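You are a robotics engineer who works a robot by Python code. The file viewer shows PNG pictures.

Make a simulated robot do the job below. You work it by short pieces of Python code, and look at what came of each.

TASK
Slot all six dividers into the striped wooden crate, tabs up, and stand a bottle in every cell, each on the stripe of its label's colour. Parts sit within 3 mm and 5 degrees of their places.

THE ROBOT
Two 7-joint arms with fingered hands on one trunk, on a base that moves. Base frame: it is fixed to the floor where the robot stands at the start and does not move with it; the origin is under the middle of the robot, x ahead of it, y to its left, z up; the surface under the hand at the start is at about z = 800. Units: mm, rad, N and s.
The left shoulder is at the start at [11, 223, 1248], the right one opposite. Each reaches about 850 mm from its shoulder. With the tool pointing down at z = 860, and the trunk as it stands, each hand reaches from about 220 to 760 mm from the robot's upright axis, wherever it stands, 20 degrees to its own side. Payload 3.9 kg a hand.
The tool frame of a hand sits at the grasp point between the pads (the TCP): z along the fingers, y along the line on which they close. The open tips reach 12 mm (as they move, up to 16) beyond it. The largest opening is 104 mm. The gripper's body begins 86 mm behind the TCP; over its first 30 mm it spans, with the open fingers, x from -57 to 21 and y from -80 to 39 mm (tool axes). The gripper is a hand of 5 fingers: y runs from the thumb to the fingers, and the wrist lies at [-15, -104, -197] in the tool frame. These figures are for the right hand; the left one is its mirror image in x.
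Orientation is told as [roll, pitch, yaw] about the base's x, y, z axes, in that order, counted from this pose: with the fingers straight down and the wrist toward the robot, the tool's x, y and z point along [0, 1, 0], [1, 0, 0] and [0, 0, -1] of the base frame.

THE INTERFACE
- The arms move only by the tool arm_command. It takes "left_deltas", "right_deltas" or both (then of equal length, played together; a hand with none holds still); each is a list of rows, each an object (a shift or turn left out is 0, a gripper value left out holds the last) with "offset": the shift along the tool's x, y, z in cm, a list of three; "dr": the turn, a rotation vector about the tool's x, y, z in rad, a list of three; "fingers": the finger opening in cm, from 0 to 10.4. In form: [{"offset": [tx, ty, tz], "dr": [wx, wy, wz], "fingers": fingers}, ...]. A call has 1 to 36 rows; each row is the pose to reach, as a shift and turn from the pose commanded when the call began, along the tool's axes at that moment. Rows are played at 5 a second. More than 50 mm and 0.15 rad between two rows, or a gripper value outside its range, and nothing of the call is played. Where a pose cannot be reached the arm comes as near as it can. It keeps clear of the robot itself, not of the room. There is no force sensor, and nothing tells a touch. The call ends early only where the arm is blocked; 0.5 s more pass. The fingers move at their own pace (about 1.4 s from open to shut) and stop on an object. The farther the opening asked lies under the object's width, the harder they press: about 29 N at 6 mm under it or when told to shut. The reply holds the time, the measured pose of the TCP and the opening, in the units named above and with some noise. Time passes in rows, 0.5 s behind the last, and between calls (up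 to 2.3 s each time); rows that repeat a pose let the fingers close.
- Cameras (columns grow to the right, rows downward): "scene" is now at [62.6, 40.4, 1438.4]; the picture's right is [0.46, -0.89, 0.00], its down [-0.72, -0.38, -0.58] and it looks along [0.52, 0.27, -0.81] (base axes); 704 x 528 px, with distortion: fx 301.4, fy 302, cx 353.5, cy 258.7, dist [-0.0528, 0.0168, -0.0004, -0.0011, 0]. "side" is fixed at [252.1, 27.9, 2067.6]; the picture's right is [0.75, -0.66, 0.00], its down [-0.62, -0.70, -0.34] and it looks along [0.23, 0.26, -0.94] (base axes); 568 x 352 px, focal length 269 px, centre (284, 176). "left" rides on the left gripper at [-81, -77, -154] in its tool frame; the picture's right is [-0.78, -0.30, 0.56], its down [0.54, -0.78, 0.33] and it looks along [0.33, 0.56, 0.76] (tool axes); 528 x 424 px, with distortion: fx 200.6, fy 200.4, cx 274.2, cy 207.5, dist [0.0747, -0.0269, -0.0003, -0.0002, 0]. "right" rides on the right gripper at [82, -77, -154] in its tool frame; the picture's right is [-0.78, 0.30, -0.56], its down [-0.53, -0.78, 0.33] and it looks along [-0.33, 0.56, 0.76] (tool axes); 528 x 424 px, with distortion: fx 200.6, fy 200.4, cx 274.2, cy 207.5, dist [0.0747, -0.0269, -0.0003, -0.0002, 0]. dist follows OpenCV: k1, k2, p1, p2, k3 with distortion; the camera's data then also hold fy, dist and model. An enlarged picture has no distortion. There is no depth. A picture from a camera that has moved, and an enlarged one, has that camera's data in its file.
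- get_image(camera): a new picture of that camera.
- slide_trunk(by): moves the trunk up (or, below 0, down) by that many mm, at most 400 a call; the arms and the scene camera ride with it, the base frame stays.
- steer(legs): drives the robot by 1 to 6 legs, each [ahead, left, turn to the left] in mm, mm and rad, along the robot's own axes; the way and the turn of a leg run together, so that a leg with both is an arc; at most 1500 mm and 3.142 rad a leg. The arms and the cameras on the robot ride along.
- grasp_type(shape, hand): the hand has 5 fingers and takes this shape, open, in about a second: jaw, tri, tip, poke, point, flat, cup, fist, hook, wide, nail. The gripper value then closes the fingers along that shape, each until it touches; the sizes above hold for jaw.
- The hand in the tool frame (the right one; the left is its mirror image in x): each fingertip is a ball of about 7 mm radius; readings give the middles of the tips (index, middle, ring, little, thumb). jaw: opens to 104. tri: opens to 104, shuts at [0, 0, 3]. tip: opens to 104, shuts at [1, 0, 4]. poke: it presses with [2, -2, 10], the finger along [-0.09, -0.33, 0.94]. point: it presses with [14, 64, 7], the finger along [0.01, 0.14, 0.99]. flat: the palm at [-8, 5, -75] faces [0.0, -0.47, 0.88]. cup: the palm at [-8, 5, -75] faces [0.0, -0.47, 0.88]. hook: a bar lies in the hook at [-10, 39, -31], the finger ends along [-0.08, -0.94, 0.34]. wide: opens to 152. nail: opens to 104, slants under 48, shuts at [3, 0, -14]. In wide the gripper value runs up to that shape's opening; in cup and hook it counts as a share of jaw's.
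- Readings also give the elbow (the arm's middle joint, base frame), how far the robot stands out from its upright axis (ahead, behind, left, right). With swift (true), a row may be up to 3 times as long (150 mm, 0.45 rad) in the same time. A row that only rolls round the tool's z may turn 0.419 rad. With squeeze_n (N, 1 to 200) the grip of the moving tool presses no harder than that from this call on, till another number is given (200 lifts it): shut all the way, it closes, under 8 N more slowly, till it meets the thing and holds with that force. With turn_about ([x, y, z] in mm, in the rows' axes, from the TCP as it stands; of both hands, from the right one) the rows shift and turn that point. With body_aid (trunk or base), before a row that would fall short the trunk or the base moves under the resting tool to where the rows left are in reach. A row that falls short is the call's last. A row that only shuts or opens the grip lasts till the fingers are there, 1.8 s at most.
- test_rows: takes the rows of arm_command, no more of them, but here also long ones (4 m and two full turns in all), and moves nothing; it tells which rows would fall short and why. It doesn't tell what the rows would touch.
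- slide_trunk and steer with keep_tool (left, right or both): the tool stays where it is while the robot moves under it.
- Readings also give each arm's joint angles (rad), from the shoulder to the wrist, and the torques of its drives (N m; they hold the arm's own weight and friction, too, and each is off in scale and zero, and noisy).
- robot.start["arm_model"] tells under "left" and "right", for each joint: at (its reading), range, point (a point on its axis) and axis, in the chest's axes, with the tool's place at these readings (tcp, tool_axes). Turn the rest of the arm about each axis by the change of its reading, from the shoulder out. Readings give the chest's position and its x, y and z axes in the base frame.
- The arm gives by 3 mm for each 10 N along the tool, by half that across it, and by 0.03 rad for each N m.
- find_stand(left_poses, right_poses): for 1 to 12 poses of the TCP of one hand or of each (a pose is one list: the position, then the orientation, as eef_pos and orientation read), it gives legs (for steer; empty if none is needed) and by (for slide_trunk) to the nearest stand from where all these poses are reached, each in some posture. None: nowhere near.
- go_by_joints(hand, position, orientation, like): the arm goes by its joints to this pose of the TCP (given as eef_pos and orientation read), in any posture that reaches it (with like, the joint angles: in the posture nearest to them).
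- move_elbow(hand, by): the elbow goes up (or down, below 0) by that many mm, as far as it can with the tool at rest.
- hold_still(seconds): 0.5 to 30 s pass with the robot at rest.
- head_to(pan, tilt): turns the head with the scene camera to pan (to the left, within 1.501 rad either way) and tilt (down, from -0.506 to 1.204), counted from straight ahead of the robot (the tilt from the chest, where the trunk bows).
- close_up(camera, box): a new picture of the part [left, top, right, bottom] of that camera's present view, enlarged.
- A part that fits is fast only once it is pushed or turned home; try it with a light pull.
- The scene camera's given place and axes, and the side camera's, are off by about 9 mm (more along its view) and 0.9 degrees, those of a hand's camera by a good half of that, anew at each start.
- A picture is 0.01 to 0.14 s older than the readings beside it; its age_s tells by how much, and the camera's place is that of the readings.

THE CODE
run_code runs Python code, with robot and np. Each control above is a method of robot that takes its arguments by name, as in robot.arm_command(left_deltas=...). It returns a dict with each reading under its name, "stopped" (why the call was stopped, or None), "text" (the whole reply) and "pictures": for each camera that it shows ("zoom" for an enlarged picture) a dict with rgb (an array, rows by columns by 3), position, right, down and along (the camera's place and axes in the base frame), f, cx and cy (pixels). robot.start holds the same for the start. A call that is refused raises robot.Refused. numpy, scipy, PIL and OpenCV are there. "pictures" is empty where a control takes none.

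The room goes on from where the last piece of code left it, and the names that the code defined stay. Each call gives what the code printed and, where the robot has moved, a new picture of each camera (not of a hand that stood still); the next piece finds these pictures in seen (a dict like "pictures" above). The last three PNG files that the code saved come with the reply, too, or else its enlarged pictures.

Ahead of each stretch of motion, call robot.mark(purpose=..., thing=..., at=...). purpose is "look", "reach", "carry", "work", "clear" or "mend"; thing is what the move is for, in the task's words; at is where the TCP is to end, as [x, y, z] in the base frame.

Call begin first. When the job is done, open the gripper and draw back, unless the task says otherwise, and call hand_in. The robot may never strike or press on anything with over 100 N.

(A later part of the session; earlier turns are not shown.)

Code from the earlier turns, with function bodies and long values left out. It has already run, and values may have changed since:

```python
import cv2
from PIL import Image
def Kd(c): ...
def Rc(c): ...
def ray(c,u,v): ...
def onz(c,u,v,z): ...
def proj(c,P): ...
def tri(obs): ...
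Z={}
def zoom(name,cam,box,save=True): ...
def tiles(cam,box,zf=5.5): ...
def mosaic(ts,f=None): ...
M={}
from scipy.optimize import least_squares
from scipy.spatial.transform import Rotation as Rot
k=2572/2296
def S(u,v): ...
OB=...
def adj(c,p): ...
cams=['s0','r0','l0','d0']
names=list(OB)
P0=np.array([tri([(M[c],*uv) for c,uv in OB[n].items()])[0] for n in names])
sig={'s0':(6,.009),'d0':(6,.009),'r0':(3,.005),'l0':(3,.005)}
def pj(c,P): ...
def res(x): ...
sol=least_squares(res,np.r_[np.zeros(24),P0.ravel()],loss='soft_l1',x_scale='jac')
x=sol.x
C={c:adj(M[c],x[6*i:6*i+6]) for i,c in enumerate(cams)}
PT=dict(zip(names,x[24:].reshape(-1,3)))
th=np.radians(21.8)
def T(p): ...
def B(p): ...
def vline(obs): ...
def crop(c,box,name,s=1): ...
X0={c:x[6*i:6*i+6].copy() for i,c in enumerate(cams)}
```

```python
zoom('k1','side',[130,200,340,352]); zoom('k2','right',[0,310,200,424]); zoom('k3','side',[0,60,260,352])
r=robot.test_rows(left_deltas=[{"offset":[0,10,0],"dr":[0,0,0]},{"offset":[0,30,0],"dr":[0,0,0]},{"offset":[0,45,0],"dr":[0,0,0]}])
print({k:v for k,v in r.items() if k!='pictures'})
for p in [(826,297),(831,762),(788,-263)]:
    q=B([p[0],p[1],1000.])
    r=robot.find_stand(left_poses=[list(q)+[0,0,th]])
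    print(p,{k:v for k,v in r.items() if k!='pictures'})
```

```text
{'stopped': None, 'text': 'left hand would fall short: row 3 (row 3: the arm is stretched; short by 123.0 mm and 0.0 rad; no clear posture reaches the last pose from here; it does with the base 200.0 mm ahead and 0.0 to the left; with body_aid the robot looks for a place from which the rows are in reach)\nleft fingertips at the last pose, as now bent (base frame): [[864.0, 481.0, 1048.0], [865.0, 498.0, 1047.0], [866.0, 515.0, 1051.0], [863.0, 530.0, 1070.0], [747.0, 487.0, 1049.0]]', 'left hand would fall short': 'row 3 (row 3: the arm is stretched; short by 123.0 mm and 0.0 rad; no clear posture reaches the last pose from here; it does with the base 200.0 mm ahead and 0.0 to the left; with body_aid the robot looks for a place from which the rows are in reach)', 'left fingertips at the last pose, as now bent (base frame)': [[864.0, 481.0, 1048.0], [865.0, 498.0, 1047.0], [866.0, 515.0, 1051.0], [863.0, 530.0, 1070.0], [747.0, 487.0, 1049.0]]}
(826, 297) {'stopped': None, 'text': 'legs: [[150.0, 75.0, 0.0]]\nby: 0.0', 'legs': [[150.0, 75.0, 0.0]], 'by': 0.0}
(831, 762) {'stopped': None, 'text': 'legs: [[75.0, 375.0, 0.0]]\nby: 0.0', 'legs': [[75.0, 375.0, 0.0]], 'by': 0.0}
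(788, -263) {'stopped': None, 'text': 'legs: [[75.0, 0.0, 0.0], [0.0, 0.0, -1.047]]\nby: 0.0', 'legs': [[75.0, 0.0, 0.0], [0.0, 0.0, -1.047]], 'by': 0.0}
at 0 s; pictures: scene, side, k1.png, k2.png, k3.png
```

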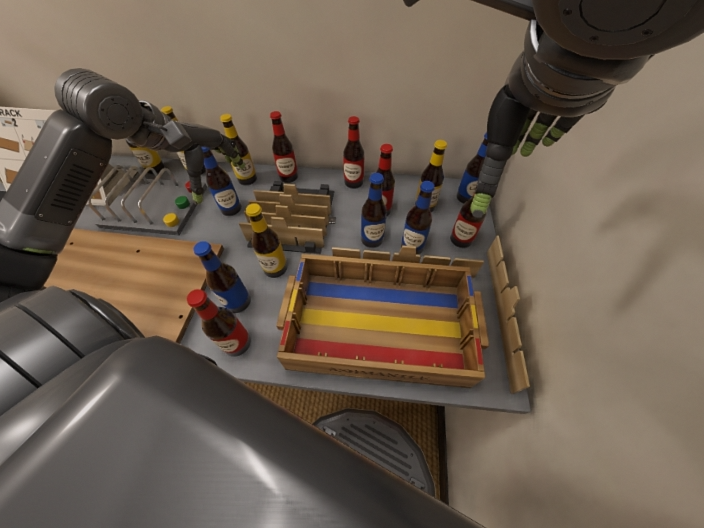

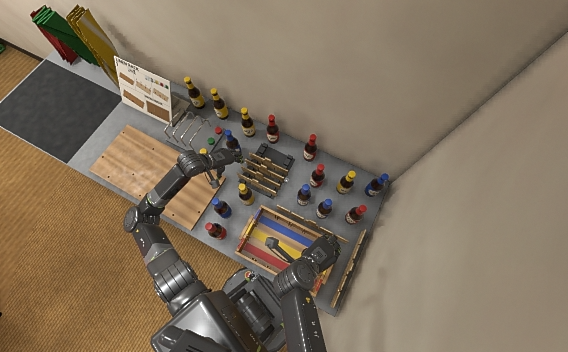

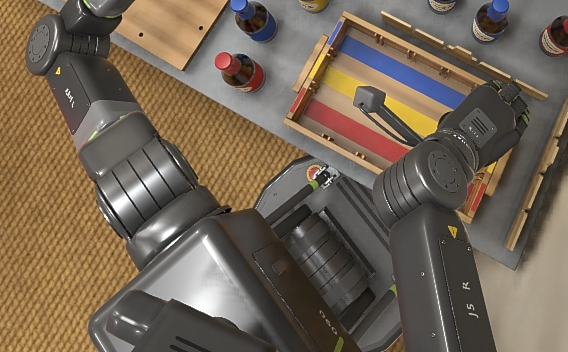

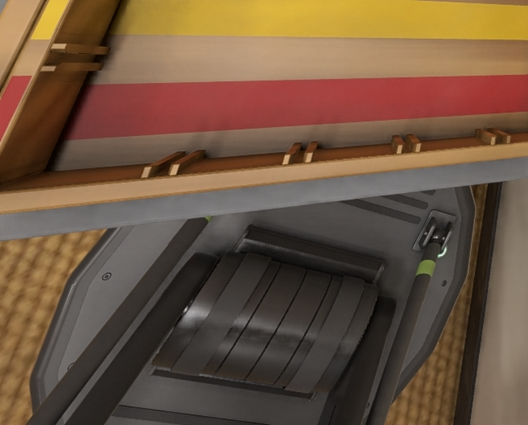

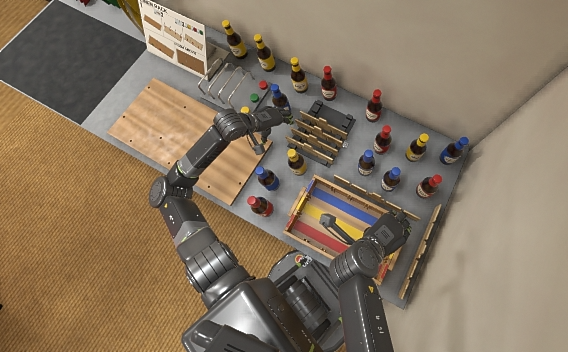

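```python
R0=np.array([[0,1,0],[1,0,0],[0,0,-1.]]).T
def ori2R(o): return Rot.from_euler('xyz',o).as_matrix()@R0
def R2ori(R): return Rot.from_matrix(R@R0.T).as_euler('xyz')
AM=robot.start['arm_model']
def rod(a,t):
    K=np.array([[0,-a[2],a[1]],[a[2],0,-a[0]],[-a[1],a[0],0]]); return np.eye(3)+np.sin(t)*K+(1-np.cos(t))*K@K
ARM={}
for h in ('left','right'):
    m=AM[h]; ax=np.array(m['axis']); ax/=np.linalg.norm(ax,axis=1)[:,None]
    ARM[h]=dict(at=np.array(m['at']),rg=np.array(m['range']),pt=np.array(m['point']),ax=ax,tcp=np.array(m['tcp']),R=Rot.from_matrix(np.array(m['tool_axes']).T).as_matrix())
def fk(h,q,ch=None):
    a=ARM[h]; R=np.eye(3); t=np.zeros(3)
    if ch is not None: R=ch[1].copy(); t=ch[0].copy()
    P=[];A=[]
    for i in range(7):
        p=R@a['pt'][i]+t; P.append(p); A.append(R@a['ax'][i])
        R=R@rod(a['ax'][i],q[i]-a['at'][i]); t=p-R@a['pt'][i]
    return R@a['tcp']+t, R@a['R'], np.array(P), np.array(A)
def chest(r): return np.array(r['chest position'],float), Rot.from_matrix(np.array(r['chest axes']).T).as_matrix()
st=robot.start
for h in ARM:
    p,R,P,A=fk(h,st[h+'_joint angles'],chest(st)); print(h,p,st[h+'_eef_pos'],R2ori(R).round(4).tolist(),P[3],st[h+'_elbow'])
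print(fk('left',np.zeros(7))[2],fk('left',np.zeros(7))[3]); print(fk('right',np.zeros(7))[2],fk('right',np.zeros(7))[3])
for p in [(950,200),(1050,200),(1300,200)]:
    q=B([p[0],p[1],1000.]); r=robot.find_stand(left_poses=[list(q)+[0,0,th]]); print(p,r['text'])
def tool(h,r=None):
    r=r or st; return np.array(r[h+'_eef_pos'],float), ori2R(r[h+'_orientation'])
def totool(h,P,r=None):
    p,R=tool(h,r); return (np.asarray(P)-p)@R
print('thumb screw',totool('left',tri([(C['s0'],*S(550,497)),(C['l0'],411,1237)])[0]))
crop(C['s0'],(400,130,920,660),'h1',1.6); crop(C['l0'],(0,650,520,1380),'h2',1.2); crop(C['d0'],(30,430,430,700),'h3',2.2)
```

```text
left [ 356.4  485.6 1052.4] [355.6, 487.7, 1050.2] [0.002, -0.0003, -0.0006] [ -12.7  515.8 1102.7] [-10.9, 513.2, 1102.3]
right [ 368.2   23.  1231.9] [367.3, 26.1, 1230.3] [0.0008, -0.0012, -0.0008] [ 117.5 -223.4 1559.5] [119.3, -223.4, 1561.1]
[[  40.5  150.7    1. ]
 [  40.5  220.2    1.1]
 [  40.5  220.4  -97.2]
 [  60.4  221.  -326.4]
 [  40.3  221.1 -423.2]
 [  40.3  221.7 -628.8]
 [  40.3  221.8 -683.8]] [[ 0. -1. -0.]
 [ 1.  0. -0.]
 [ 0. -0.  1.]
 [-0. -1. -0.]
 [ 0. -0.  1.]
 [-0. -1. -0.]
 [ 0. -0.  1.]]
[[  40.5 -156.4    0.3]
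 [  40.5 -225.9    0.2]
 [  40.4 -225.7  -98.1]
 [  60.4 -225.2 -327.4]
 [  40.3 -225.  -424.1]
 [  40.3 -224.6 -629.8]
 [  40.3 -224.5 -684.8]] [[ 0. -1. -0.]
 [-1.  0.  0.]
 [-0.  0. -1.]
 [ 0. -1. -0.]
 [-0.  0. -1.]
 [ 0. -1. -0.]
 [-0.  0. -1.]]
(950, 200) legs: [[75.0, 150.0, 0.0], [0.0, 0.0, -0.524]]
by: 0.0
(1050, 200) legs: None
by: None
(1300, 200) legs: None
by: None
thumb screw [-10.8 -52.9 -20. ]
at 0 s; pictures: scene, side, h1.png, h2.png, h3.png
```

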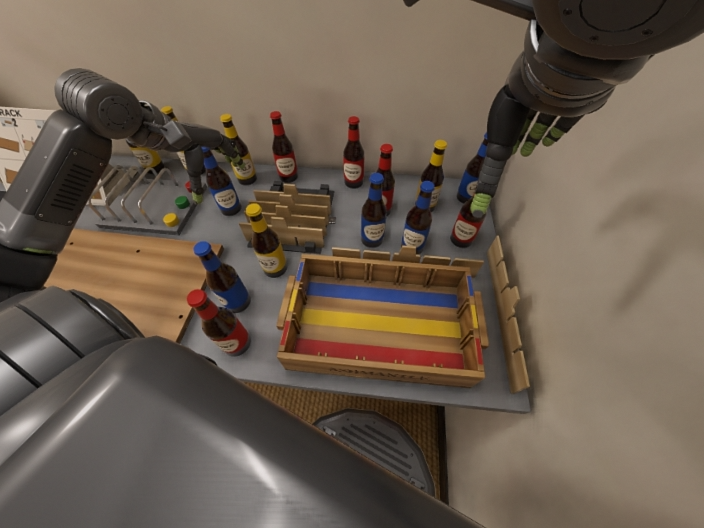

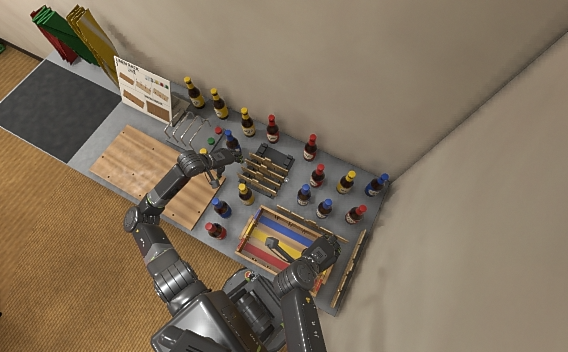

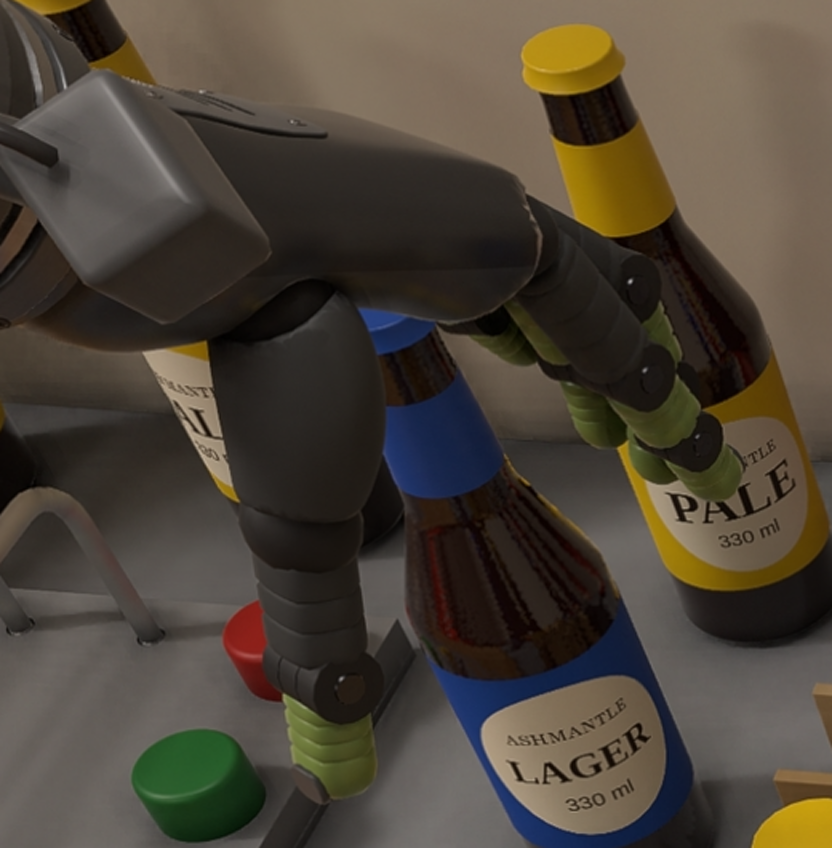

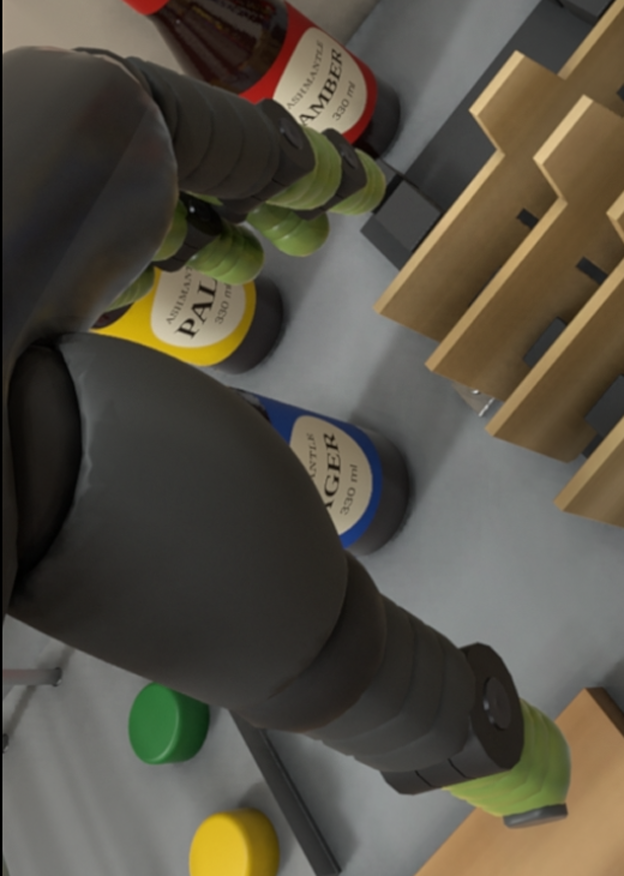

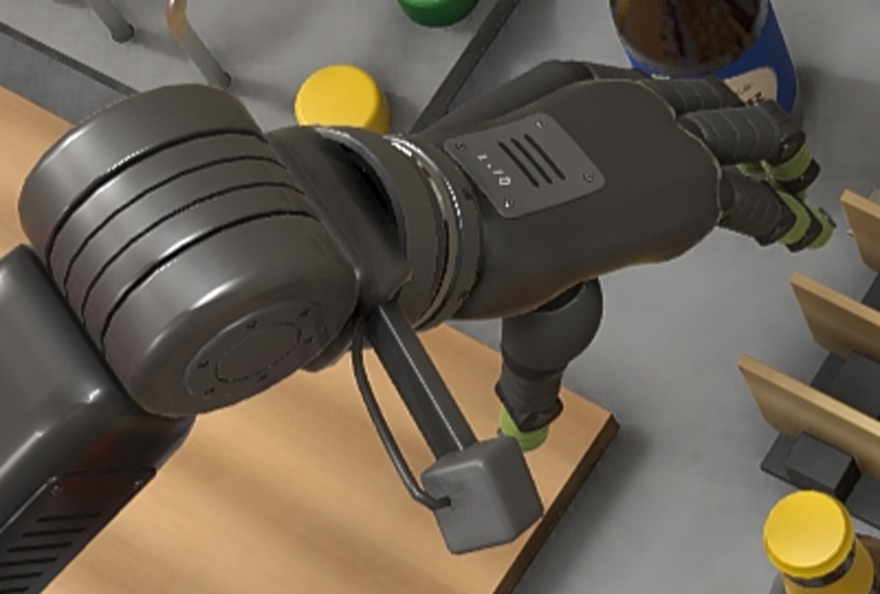

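```python
for nm,o in [('iPIP',[(C['s0'],808.1,366.3),(C['l0'],241.7,762.5)]),('iDIP',[(C['s0'],839.4,405.6),(C['l0'],290.8,781.7)]),
 ('itip',[(C['s0'],400+715/1.6,130+474/1.6),(C['l0'],359/1.2,650+185/1.2)]),
 ('ttip',[(C['s0'],400+337/1.6,130+762/1.6),(C['l0'],522/1.2,650+778/1.2)]),
 ('tmid',[(C['s0'],400+302/1.6,130+520/1.6),(C['l0'],315/1.2,650+645/1.2)]),
 ('tbase',[(C['s0'],400+285/1.6,130+335/1.6),(C['l0'],50/1.2,650+460/1.2)]),
 ('plate_front',[(C['s0'],400+297/1.6,130+123/1.6),(C['d0'],30+588/2.2,430+177/2.2)]),
 ('knuck',[(C['s0'],400+530/1.6,130+215/1.6),(C['d0'],30+722/2.2,430+200/2.2)]),
 ('mPIP',[(C['s0'],400+637/1.6,130+285/1.6),(C['d0'],30+790/2.2,430+150/2.2)]),
 ('camcorner',[(C['s0'],400+200/1.6,130+210/1.6),(C['d0'],30+455/2.2,430+550/2.2)]),
 ('j6cap',[(C['s0'],*S(140,122)),(C['d0'],30+255/2.2,430+350/2.2)])]:
    P,e=tri(o); print(nm,totool('left',P),e)
# capsule model, right hand tool frame
def handcaps(w,h='right'):
    s=np.clip(w/104,0,1); caps=[]
    tipsO=np.array([[6,59,3],[-11,59,4],[-28,60,0],[-43,57,-19]],float); tipsS=np.array([[6,7,4],[-11,7,4],[-27,8,0],[-42,10,-12]],float)
    mcp=np.array([[10,17,-68],[-9,24,-79],[-28,21,-74],[-46,13,-66]],float); bul=[5,13,10,6]
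    for i in range(4):
        t=tipsS[i]+(tipsO[i]-tipsS[i])*s; d=t-mcp[i]; n=np.array([0,d[2],-d[1]]); n/=np.linalg.norm(n)
        b=bul[i]+4*(1-s); p1=mcp[i]+d*.5+n*b; p2=mcp[i]+d*.8+n*b*.65
        caps+=[(mcp[i],p1,9.5),(p1,p2,9),(p2,t,7.5)]
    t=np.array([0,-8-52*s,2.5]); b=np.array([3,-40,-97.]); d=t-b
    caps+=[(b,b+d*.42,18),(b+d*.42,b+d*.78,12),(b+d*.78,t,9)]
    caps+=[(np.array([7,12,-76.]),np.array([0,-52,-130.]),16),(np.array([-12,20,-85.]),np.array([-15,-45,-137.]),17),(np.array([-28,17,-82.]),np.array([-25,-45,-135.]),16),(np.array([-42,10,-74.]),np.array([-32,-55,-128.]),15)]
    caps+=[(np.array([-15,-60,-138.]),np.array([-15,-75,-158.]),38),(np.array([-15,-104,-197.]),np.array([-15,-104,-197.1]),58)]
    caps+=[(np.array([87,-85,-166.]),np.array([87,-85,-166.1]),24),(np.array([87,-85,-168.]),np.array([15,-85,-170.]),9)]
    if h=='left': caps=[(a*[-1,1,1],b*[-1,1,1],r) for a,b,r in caps]
    return caps
def drawcaps(c,caps,p,R,img,col=(0,255,255)):
    for a,b,r in caps:
        m=np.zeros(img.shape[:2],np.uint8)
        for t in np.linspace(0,1,8):
            P=p+R@(a+(b-a)*t); dv=P-c['position']; d=np.linalg.norm(dv); e=dv/d
            e1=np.cross(e,[0,0,1.]);e1/=np.linalg.norm(e1);e2=np.cross(e,e1)
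            an=np.linspace(0,6.283,30); Q=P+r*(np.cos(an)[:,None]*e1+np.sin(an)[:,None]*e2)
            if ((Q-c['position'])@c['along']).min()<15: continue
            cv2.fillPoly(m,[pj(c,Q).round().astype(np.int32)],255)
        cs,_=cv2.findContours(m,cv2.RETR_EXTERNAL,cv2.CHAIN_APPROX_NONE); cv2.drawContours(img,cs,-1,col,1)
    return img
def ovl(cn,box,name,s):
    img=C[cn]['rgb'].copy()
    for h in ('left','right'): drawcaps(C[cn],handcaps(103,h),*tool(h),img)
    crop(dict(rgb=img),box,name,s)
ovl('s0',(0,0,920,660),'h1',1); ovl('d0',(30,430,430,700),'h2',2); ovl('d0',(500,900,980,1300),'h3',1.5)
```

```text
iPIP [-15.9  45.8 -34.8] [0.2, 0.2]
iDIP [-14.7  53.7 -12. ] [0.1, 0.1]
itip [-7.4 59.4  3.7] [0.1, 0.1]
ttip [ -1.2 -59.8   1.2] [1.2, 1.2]
tmid [-10.2 -44.4 -56. ] [0.6, 0.6]
tbase [  4.1 -19.  -79.6] [1.0, 1.0]
plate_front [  -1.    -1.  -116.1] [0.6, 0.6]
knuck [-19.1  28.8 -85.4] [0.1, 0.1]
mPIP [ -0.1  62.8 -43.4] [0.0, 0.0]
camcorner [-104.1  -96.  -180.4] [8.3, 8.3]
j6cap [ -22.4 -109.  -195. ] [0.9, 0.9]
at 0 s; pictures: h1.png, h2.png, h3.png
```

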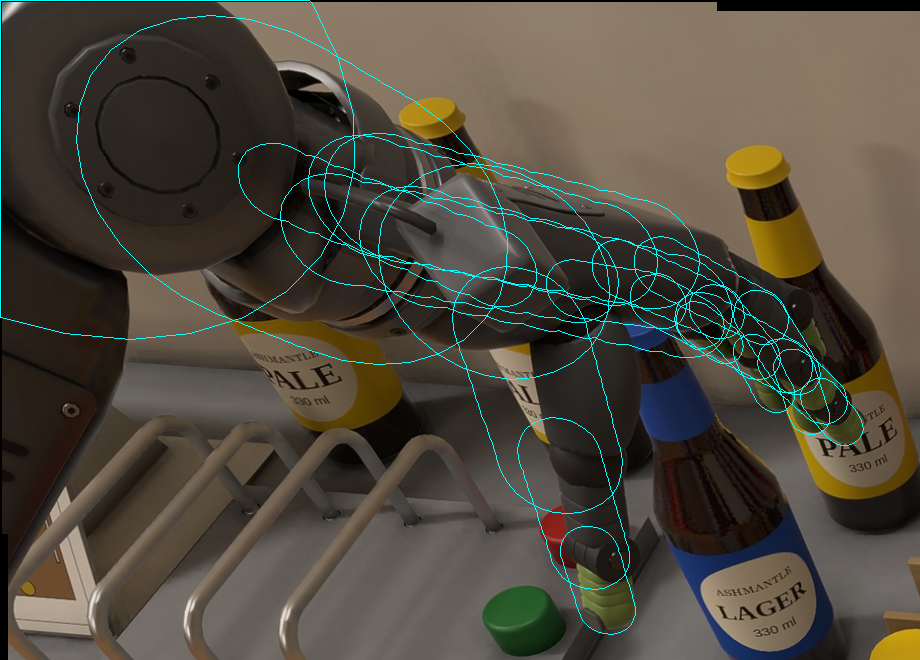

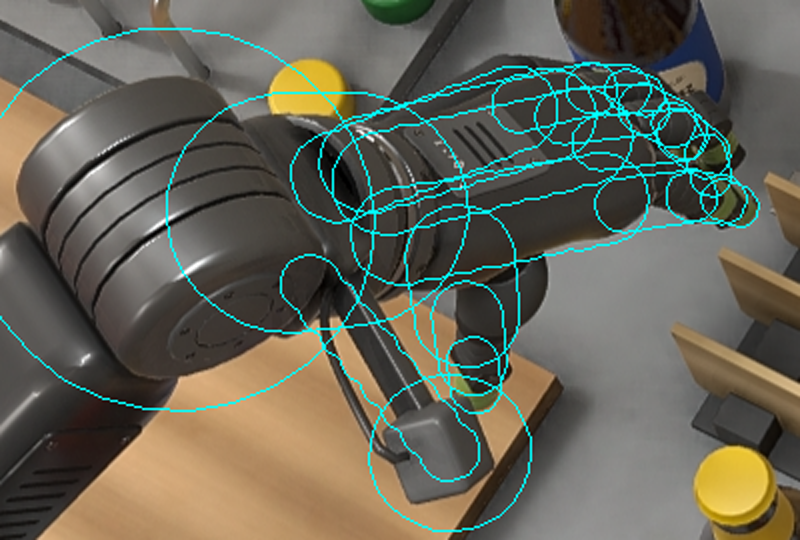

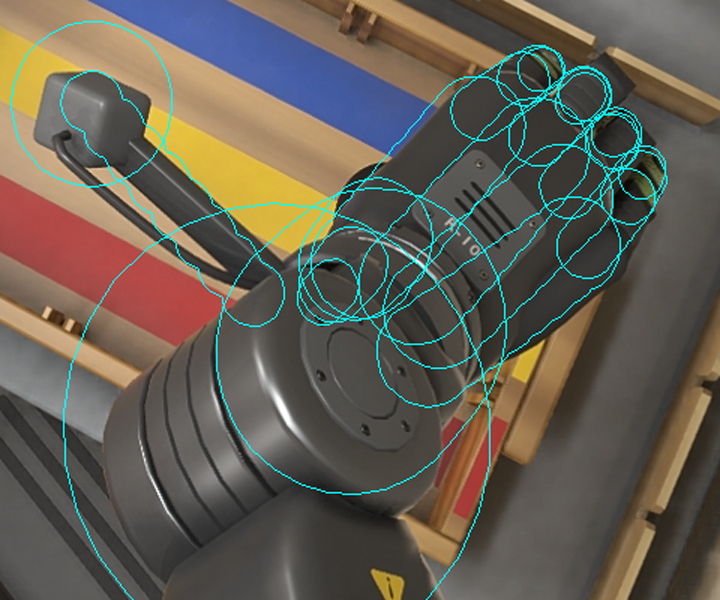

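```python
def handcaps(w,h='right'):
    s=np.clip(w/104,0,1); caps=[]
    tipsO=np.array([[6,59,3],[-11,59,4],[-28,60,0],[-43,57,-19]],float); tipsS=np.array([[6,7,4],[-11,7,4],[-27,8,0],[-42,10,-12]],float)
    mcp=np.array([[10,20,-68],[-9,28,-76],[-28,23,-72],[-46,15,-66]],float); bul=[5,18,11,5]
    for i in range(4):
        t=tipsS[i]+(tipsO[i]-tipsS[i])*s; d=t-mcp[i]; n=np.array([0,d[2],-d[1]]); n/=np.linalg.norm(n)
        b=bul[i]+4*(1-s); p1=mcp[i]+d*.5+n*b; p2=mcp[i]+d*.8+n*b*.65
        caps+=[(mcp[i],p1,10),(p1,p2,9),(p2,t,7.5)]
    t=np.array([0,-8-52*s,2.5]); b=np.array([3,-30,-92.]); d=t-b
    caps+=[(b,b+d*.42+[0,-3*(1-s),0],17),(b+d*.42,b+d*.78+[0,-4*(1-s),0],12),(b+d*.78+[0,-4*(1-s),0],t,9)]
    caps+=[(np.array([7,16,-79.]),np.array([0,-52,-130.]),16),(np.array([-12,22,-85.]),np.array([-15,-45,-137.]),17),(np.array([-28,18,-82.]),np.array([-25,-45,-135.]),16),(np.array([-42,10,-74.]),np.array([-32,-55,-128.]),15)]
    caps+=[(np.array([-15,-62,-142.]),np.array([-15,-75,-158.]),35),(np.array([-15,-104,-197.]),np.array([-15,-104,-197.1]),54)]
    caps+=[(np.array([87,-85,-166.]),np.array([87,-85,-166.1]),22),(np.array([87,-85,-168.]),np.array([15,-85,-170.]),9)]
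    if h=='left': caps=[(a*[-1,1,1],b*[-1,1,1],r) for a,b,r in caps]
    return caps
def RT(yaw,tilt=0,roll=0):
    "tool rotation in base frame; yaw in deg from the crate's u axis; tilt about tool x (+: tips swing toward +y); roll about tool y (+: tips swing toward +x)"
    return Rot.from_euler('z',th+np.radians(yaw)).as_matrix()@R0@Rot.from_euler('x',-np.radians(tilt)).as_matrix()@Rot.from_euler('y',np.radians(roll)).as_matrix()
def jac(h,q,ch):
    p,R,P,A=fk(h,q,ch); return p,R,P,A,np.vstack([np.cross(A,p-P).T/300,A.T])
def ik(h,p,R,q,ch,it=60,qref=None,w=0.0):
    q=np.array(q,float); rg=ARM[h]['rg']
    for _ in range(it):
        p0,R_,P,A,J=jac(h,q,ch); e=np.r_[(p-p0)/300,Rot.from_matrix(R@R_.T).as_rotvec()]
        Ji=J.T@np.linalg.inv(J@J.T+1e-4*np.eye(6)); dq=Ji@e
        if qref is not None: dq+=w*(np.eye(7)-Ji@J)@(qref-q)
        n=np.abs(dq).max(); dq*=min(1,.3/max(n,1e-9)); q=np.clip(q+dq,rg[:,0],rg[:,1])
        if n<1e-4: break
    p0,R_,P,A=fk(h,q,ch)
    return q,np.linalg.norm(p-p0)+300*np.linalg.norm(Rot.from_matrix(R@R_.T).as_rotvec())
def chest_at(u,v,hd=0,dz=0):
    Rz=Rot.from_euler('z',th+np.radians(hd)).as_matrix(); c0=chest(st)
    return B([u,v,dz])+Rz@c0[0], Rz@c0[1]
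QN=np.array([-0.26,1.07,0.69,2.03,1.17,-1.46,0.11])
def show(h,nm,p,R,ch,q0=QN):
    q,e=ik(h,B(p),R,q0,ch,qref=q0,w=.3); P=fk(h,q,ch)[2]
    print(h[0],nm,'err %.0f'%e,np.round(q,2).tolist(),'elb',T(P[3]).round(),'wr',T(P[5]).round()); return q
ch1=chest_at(0,300)
show('right','A',[500,-73,892.],RT(0),ch1)
show('right','near slot',[316,-21,900.],RT(0),ch1);show('right','near slot up',[316,-21,990.],RT(0),ch1)
show('right','far slot',[387,-21,900.],RT(0,5),ch1)
show('right','B',[404,-284,892.],RT(-90,10),ch1)
show('right','S1',[552,242,896.],RT(0,0,20),ch1);show('right','S4',[672,242,896.],RT(0),ch1);show('right','S4up',[672,242,990.],RT(0),ch1)
for v in (-127,85):
  for yw in (90,-90): show('right','slot %d %d'%(v,yw),[351,v,900.],RT(yw),ch1)
for v in (-127,-56,14,85): show('left','slot %d'%v,[351,v,900.],RT(-90),ch1)
qs=np.array(st['right_joint angles'])
for z in (1090,1130):
  qe=show('right','above A',[470,-73,z],RT(0),ch1)
  for t in np.linspace(0,1,7):
    p,R,P,A=fk('right',qs+(qe-qs)*t,ch1); print('   ',T(p).round(),np.degrees(R2ori(R)).round(),T(P[3]).round())
```

```text
r A err 0 [0.29, 0.6, -0.04, 1.69, 0.57, -1.3, 0.11] elb [ 108. -108.  996.] wr [ 396.  -88. 1089.]
r near slot err 0 [-0.36, 0.65, 0.19, 2.37, 0.51, -1.34, 0.34] elb [ -62. -124. 1000.] wr [ 212.  -36. 1097.]
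r near slot up err 0 [-0.21, 0.87, 0.28, 2.5, 0.76, -1.55, 0.53] elb [ -14. -177. 1042.] wr [ 212.  -36. 1187.]
r far slot err 0 [-0.14, 0.6, 0.08, 2.2, 0.46, -1.28, 0.29] elb [  -8. -110.  980.] wr [ 266.  -36. 1087.]
r B err 0 [0.25, 0.65, 0.05, 1.57, -0.19, -1.73, 1.34] elb [  94. -123. 1002.] wr [ 389. -147. 1068.]
r S1 err 0 [0.48, 0.02, -0.28, 1.56, 0.24, -1.29, 0.44] elb [178.  76. 966.] wr [ 448.  160. 1076.]
r S4 err 0 [0.94, -0.13, -0.37, 0.79, -0.01, -1.11, 0.4] elb [ 283.  126. 1071.] wr [ 568.  227. 1093.]
r S4up err 0 [1.03, -0.1, -0.4, 0.94, 0.06, -1.34, 0.39] elb [ 300.  117. 1097.] wr [ 568.  227. 1187.]
r slot -127 90 err 0 [0.21, 0.84, 0.13, 1.47, 1.47, -1.85, -1.56] elb [  75. -169. 1041.] wr [ 366. -231. 1097.]
r slot -127 -90 err 51 [0.14, 0.45, 0.02, 2.01, -0.23, -2.01, 1.37] elb [ 70. -66. 959.] wr [ 336.  -22. 1098.]
r slot 85 90 err 0 [0.25, 0.62, -0.18, 1.91, 1.3, -1.69, -1.04] elb [  96. -109.  992.] wr [ 366.  -19. 1097.]
r slot 85 -90 err 136 [0.21, -0.09, -0.33, 2.0, -0.86, -2.01, 1.36] elb [ 97. 112. 934.] wr [ 335.  194. 1103.]
l slot -127 err 432 [0.8, -0.4, -0.72, 0.65, 0.42, -1.16, -0.58] elb [ 233.  383. 1051.] wr [ 456.  183. 1008.]
l slot -56 err 263 [0.71, -0.4, -0.76, 0.86, 0.48, -1.24, -0.61] elb [ 215.  382. 1033.] wr [ 423.  162. 1031.]
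l slot 14 err 86 [0.63, -0.4, -0.8, 1.11, 0.53, -1.34, -0.61] elb [ 197.  382. 1018.] wr [ 385.  150. 1072.]
l slot 85 err 0 [0.57, -0.3, -0.8, 1.39, 0.61, -1.45, -0.6] elb [188. 413. 995.] wr [ 366.  190. 1097.]
r above A err 0 [0.63, 0.81, -0.04, 1.93, 0.82, -1.76, 0.29] elb [ 160. -159. 1076.] wr [ 366.  -88. 1287.]
    [ 368.  323. 1232.] [ 0. -0. 22.] [ 118.   77. 1559.]
    [ 322.  377. 1208.] [ 1.  7. 47.] [ 217.   39. 1502.]
    [ 321.  395. 1232.] [ 7.  2. 63.] [ 285.   -1. 1413.]
    [ 374.  362. 1257.] [12. -8. 65.] [ 311.  -43. 1308.]
    [ 454.  264. 1241.] [ 13. -13.  55.] [ 294.  -84. 1205.]
    [ 502.  109. 1173.] [ 10. -10.  39.] [ 239. -123. 1123.]
    [ 470.  -73. 1090.] [ 0. -0. 22.] [ 160. -159. 1076.]
r above A err 0 [-0.7, 1.89, 0.79, 1.9, 1.44, -1.01, 0.66] elb [  98. -230. 1329.] wr [ 366.  -88. 1327.]
    [ 368.  323. 1232.] [ 0. -0. 22.] [ 118.   77. 1559.]
    [ 305.  403. 1232.] [28. 13. 48.] [ 256.  -19. 1445.]
    [ 362.  353. 1276.] [56.  8. 51.] [ 279. -110. 1281.]
    [ 453.  194. 1229.] [65.  6. 32.] [ 191. -186. 1168.]
    [ 465.    8. 1150.] [52.  6. 11.] [  74. -235. 1170.]
    [ 444. -103. 1133.] [25.  1.  6.] [  32. -251. 1257.]
    [ 470.  -73. 1130.] [ 0. -0. 22.] [  98. -230. 1329.]
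at 0 s; pictures: none, as the robot has not moved
```

```python
def cropg(c,cx,cy,hw,hh,s,step=10):
    "magnified crop with tick labels in source pixels"
    x0,y0=int(cx-hw),int(cy-hh); Mx=np.array([[s,0,-(x0-.5)*s-.5],[0,s,-(y0-.5)*s-.5]],float)
    im=cv2.warpAffine(c['rgb'],Mx,(int(2*hw*s),int(2*hh*s)),flags=cv2.INTER_CUBIC)
    for xx in range((x0//step+1)*step,x0+int(2*hw),step):
        X=int((xx-x0+.5)*s); cv2.line(im,(X,0),(X,6),(255,255,255),1)
        if xx%(2*step)==0: cv2.putText(im,str(xx),(X-14,17),0,.35,(255,255,255),1)
    for yy in range((y0//step+1)*step,y0+int(2*hh),step):
        Y=int((yy-y0+.5)*s); cv2.line(im,(0,Y),(6,Y),(255,255,255),1)
        if yy%(2*step)==0: cv2.putText(im,str(yy),(8,Y+4),0,.35,(255,255,255),1)
    return im
def ortho(c,o,e1,e2,w,h,s):
    "plane picture: origin o (base), axes e1 (to the right), e2 (down), size w,h mm, s px/mm"
    X,Y=np.meshgrid(np.arange(int(w*s))/s,np.arange(int(h*s))/s)
    P=np.asarray(o)+X[...,None]*np.asarray(e1)+Y[...,None]*np.asarray(e2); uv=pj(c,P).astype(np.float32)
    return cv2.remap(c['rgb'],uv[...,0],uv[...,1],cv2.INTER_CUBIC)
def ticks(im,x0,dx,y0,dy,s,step=10,col=(255,255,255)):
    H,W=im.shape[:2]
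    for a in np.arange(np.ceil(min(x0,x0+dx*W/s)/step)*step,max(x0,x0+dx*W/s),step):
        X=int(round((a-x0)*dx*s)); cv2.line(im,(X,0),(X,7),col,1)
        if s*step>35 or a%(2*step)==0: cv2.putText(im,'%d'%a,(X-12,18),0,.35,col,1)
    for a in np.arange(np.ceil(min(y0,y0+dy*H/s)/step)*step,max(y0,y0+dy*H/s),step):
        Y=int(round((a-y0)*dy*s)); cv2.line(im,(0,Y),(7,Y),col,1); cv2.putText(im,'%d'%a,(9,Y+4),0,.35,col,1)
    return im
eu,ev,ez=B([1.,0,0]),B([0,1.,0]),np.array([0,0,1.])
def top(c,u0,u1,v0,v1,z,s): return ticks(ortho(c,B([u1,v1,z]),-ev,-eu,v1-v0,u1-u0,s),v1,-1,u1,-1,s)
def face_u(c,u,v0,v1,z0,z1,s): return ticks(ortho(c,B([u,v1,z1]),-ev,-ez,v1-v0,z1-z0,s),v1,-1,z1,-1,s)
def face_v(c,v,u0,u1,z0,z1,s): return ticks(ortho(c,B([u1,v,z1]),-eu,-ez,u1-u0,z1-z0,s),u1,-1,z1,-1,s)
def sv(name,im): Image.fromarray(im).save(name+'.png')
sp=[(1124,1273),(1156,1276),(1304,1291),(1335,1294),(1487,1309),(1519,1312),(1672,1328),(1706,1332)]
rp=[(224,1690),(286,1684),(528,1663),(576,1658),(771,1637),(811,1634),(974,1619),(1007,1617)]
for a,b in zip(sp,rp):
    P,e=tri([(C['s0'],*S(*a)),(C['r0'],*b)]); print(T(P),e)
sv('h1',np.vstack([face_v(C['s0'],-291.3,215,595,790,915,3.5),face_u(C['s0'],549.8,40,420,790,915,3.5)]))
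sv('h2',np.hstack([top(C['s0'],295,410,135,180,881,7),top(C['r0'],295,410,135,180,881,7),top(C['s0'],295,410,-222,-177,881,7),top(C['r0'],295,410,-222,-177,881,7)]))
```

```text
[246.3  91.1 884.3] [0.7, 0.7]
[246.4  78.2 884.2] [0.4, 0.4]
[246.3  20.1 885. ] [0.4, 0.4]
[246.5   7.7 884.6] [0.0, 0.0]
[247.5 -50.4 882.7] [0.7, 0.7]
[247.4 -63.  883.4] [0.3, 0.3]
[ 247.6 -121.5  882.8] [0.2, 0.2]
[ 247.3 -134.3  883.1] [0.2, 0.2]
at 0 s; pictures: h1.png, h2.png
```

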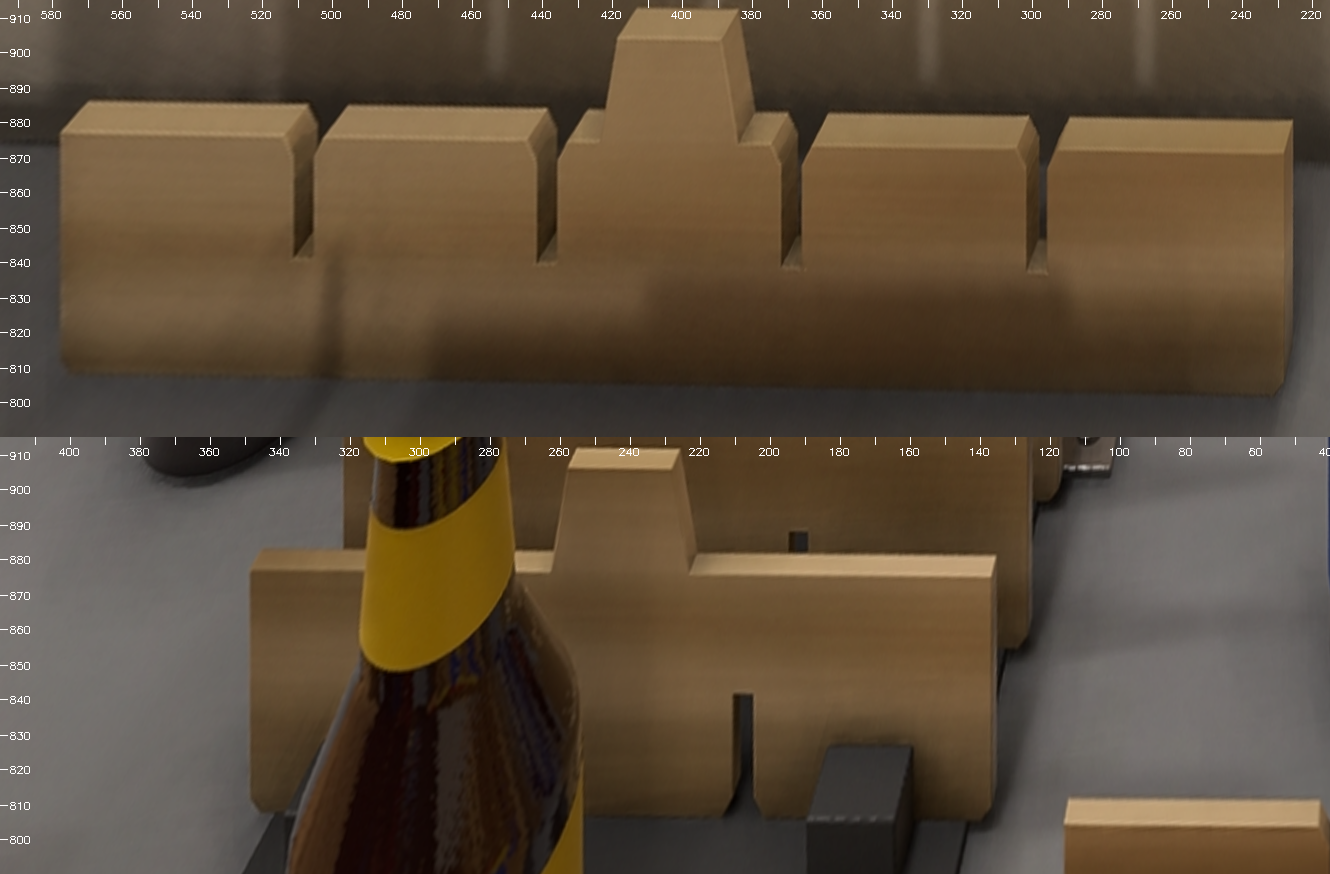

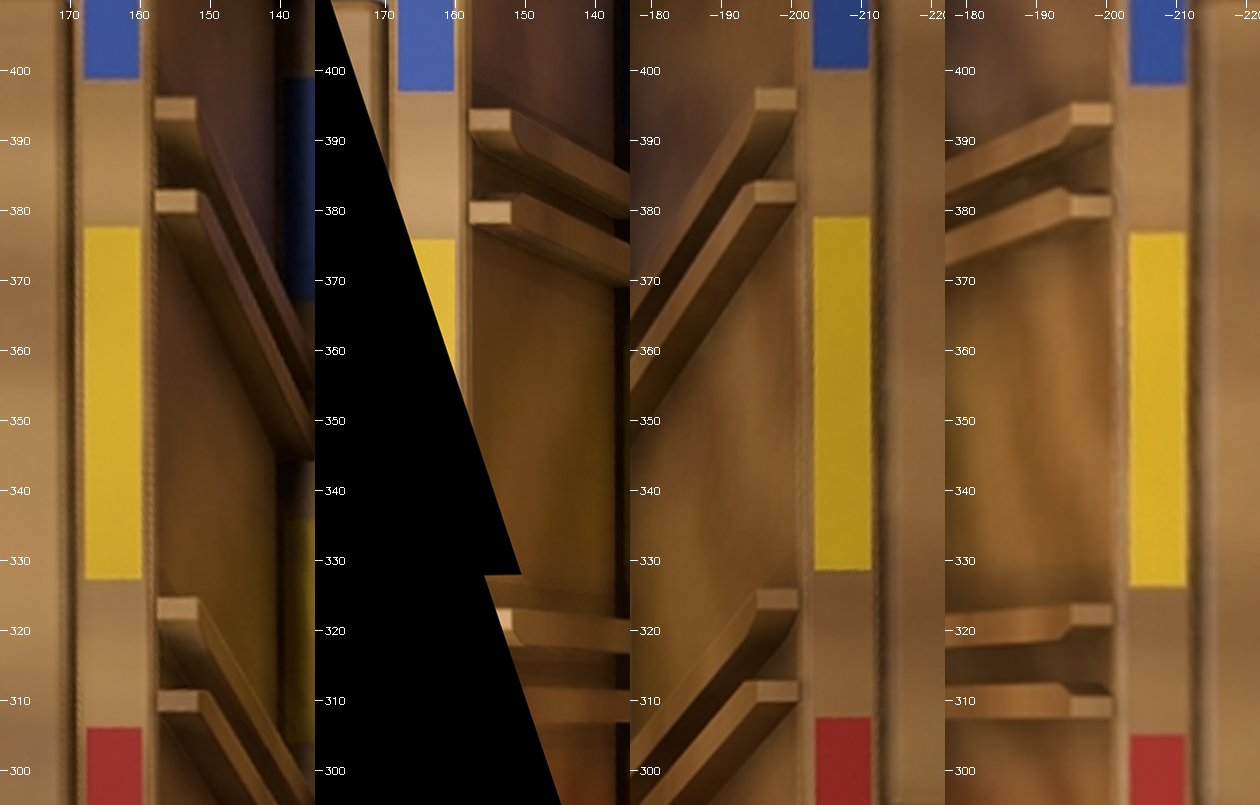

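```python
PROF=np.array([[0,26],[3,29],[108,29],[120,26.5],[150,15],[160,13.7],[200,11.8],[202,15],[206,14],[213,13.5]],float)
def drawbottle(c,img,uv,z0,prof=None,col=(0,255,0),axis=np.array([0,0,1.])):
    prof=PROF if prof is None else prof
    m=np.zeros(img.shape[:2],np.uint8); an=np.linspace(0,2*np.pi,48); o=B([uv[0],uv[1],z0])
    e1=np.cross([0,1.,0],axis);e1/=np.linalg.norm(e1);e2=np.cross(axis,e1)
    for (h0,r0),(h1,r1) in zip(prof[:-1],prof[1:]):
        Q=np.vstack([o+axis*h+r*(np.cos(an)[:,None]*e1+np.sin(an)[:,None]*e2) for h,r in ((h0,r0),(h1,r1))])
        cv2.fillPoly(m,[cv2.convexHull((pj(c,Q)*8).round().astype(np.int32))],255,shift=3)
    cs,_=cv2.findContours(m,cv2.RETR_EXTERNAL,cv2.CHAIN_APPROX_NONE); cv2.drawContours(img,cs,-1,col,1)
    h,r=prof[-1]; Q=o+axis*h+r*(np.cos(an)[:,None]*e1+np.sin(an)[:,None]*e2); cv2.polylines(img,[pj(c,Q).round().astype(np.int32)],True,col,1)
BOT={n:T(PT[n])[:2] for n in ['R1','R2','R3','R4','R5','B1','B2','B3','B4','Y1','Y2','Y3']}
BOT.update(Y4=np.array([832.,612]),Y5=np.array([831.,762]),B5=np.array([669.,435]))
img=C['s0']['rgb'].copy()
for n in BOT: drawbottle(C['s0'],img,BOT[n],801.5)
crop(dict(rgb=img),(1340,140,2000,900),'h1',1.5)
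```

```text
at 0 s; pictures: h1.png
```

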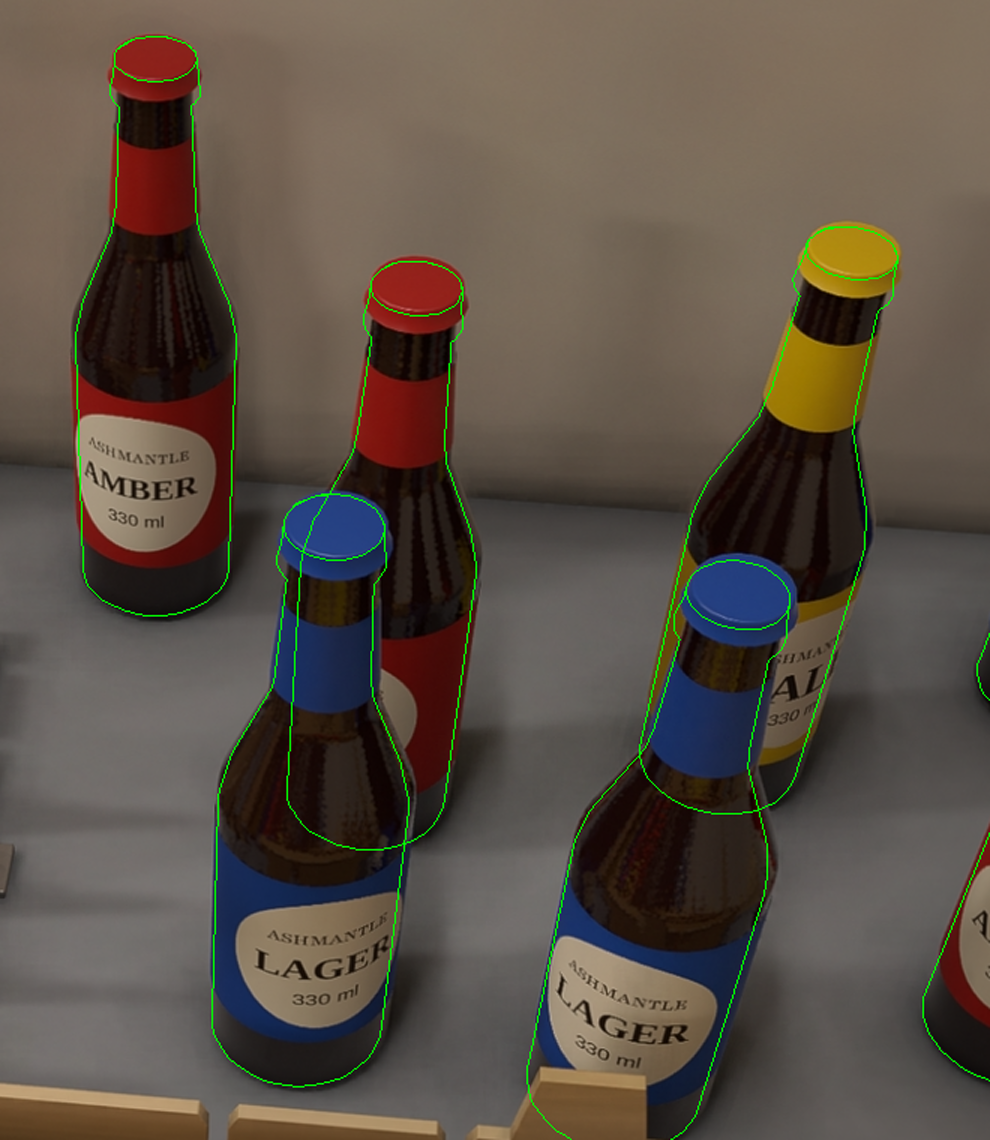

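```python
PROF=np.array([[0,27],[3,30],[108,30],[120,27.5],[150,15.5],[160,14.7],[205,12.5],[206,16],[209,15],[214,14]],float)
LOG=[]; ST=dict(st)
def upd(r,tag=''):
    global ST
    ST={**ST,**{k:v for k,v in r.items() if k not in('pictures',)}}
    LOG.append((tag,{k:v for k,v in ST.items() if k not in ('pictures','arm_model')}))
    if r.get('stopped'): print('STOPPED:',r['stopped'])
    return r
def rep(h):
    p,R=tool(h,ST); e=np.degrees(Rot.from_matrix(R@R0.T).as_euler('ZXY')); 
    print(h,'T',T(p),'yaw/x/y %.2f %.2f %.2f'%(e[0]-np.degrees(th),e[1],e[2]),'w',ST[h+'_grip_width'],'elb',T(ST[h+'_elbow']).round(),'q',np.round(ST[h+'_joint angles'],2).tolist(),'t',ST['clock'])
def arcleg(u,v,hd):
    x0,y0,h0=ST['robot x, y, heading']; d=B([u,v,0])[:2]-[x0,y0]; dt=th+np.radians(hd)-h0; a=h0+dt/2
    l=np.array([[np.cos(a),np.sin(a)],[-np.sin(a),np.cos(a)]])@d*(1 if abs(dt)<1e-6 else dt/2/np.sin(dt/2))
    return [float(l[0]),float(l[1]),float(dt)]
leg=arcleg(0,300,0); print(leg)
robot.mark(purpose='reach',thing='long divider behind the crate',at=B([500,-73,894.]).round().tolist())
r=upd(robot.steer(legs=[leg]),'steer'); print(r['text'])
r=upd(robot.head_to(pan=-0.62,tilt=0.93),'head')
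print(T(np.r_[ST['robot x, y, heading'][:2],0]),np.degrees(ST['robot x, y, heading'][2]-th)); rep('left');rep('right')
```

```text
[-53.25710747043408, 297.92789185988937, 0.37748177693476387]
clock: 3.0
left_eef_pos: [43.7, 858.1, 1050.3]
left_orientation: [-0.001, 0.0, 0.379]
left_grip_width: 103.3
left_shape: jaw
left_fingertips: [[-6.9, 58.0, 3.4], [10.5, 58.3, 3.7], [28.1, 59.9, 0.0], [43.9, 56.8, -19.3], [0.3, -58.9, 2.3]]
left_joint angles: [-0.264, 1.065, 0.689, 2.03, 1.173, -1.457, 0.112]
left_joint torques: [4.88, 9.47, 4.15, 2.66, -0.07, 0.98, -0.04]
left_elbow: [-311.5, 746.9, 1102.2]
right_eef_pos: [225.2, 433.5, 1230.5]
right_orientation: [-0.002, 0.001, 0.379]
right_grip_width: 103.4
right_shape: jaw
right_fingertips: [[6.3, 58.2, 3.0], [-11.6, 58.5, 4.1], [-27.9, 58.9, -0.8], [-42.3, 57.0, -19.3], [0.6, -58.9, 1.7]]
right_joint angles: [2.854, 0.051, -2.234, 1.955, 2.087, -0.85, 1.484]
right_joint torques: [9.65, 4.01, 1.57, -6.51, -0.5, 0.16, -0.04]
right_elbow: [85.0, 109.9, 1559.3]
trunk travel left (down, up): [-362.0, 30.0]
robot x, y, heading: [-106.4, 272.9, 0.381]
stands out: [443.0, 326.0, 585.0, 296.0]
chest position: [-134.1, 265.1, 1247.1]
chest axes: [[0.9289, 0.3703, -0.0036], [-0.3703, 0.9289, -0.0021], [0.0026, 0.0033, 1.0]]
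head pan, tilt: [0.48, 0.946]
[  2.6 292.8   0. ] 0.02969199448436322
left T [ 359.3  781.  1050. ] yaw/x/y -0.08 -0.06 -0.00 w 103.3 elb [ -12.  809. 1102.] q [-0.26, 1.06, 0.69, 2.03, 1.17, -1.46, 0.11] t 4.7
right T [ 370.2  319.4 1230.5] yaw/x/y -0.08 -0.11 0.06 w 103.4 elb [ 120.   70. 1560.] q [2.85, 0.05, -2.23, 1.95, 2.09, -0.85, 1.48] t 4.7
at 5 s; pictures: scene, right, left, side
```

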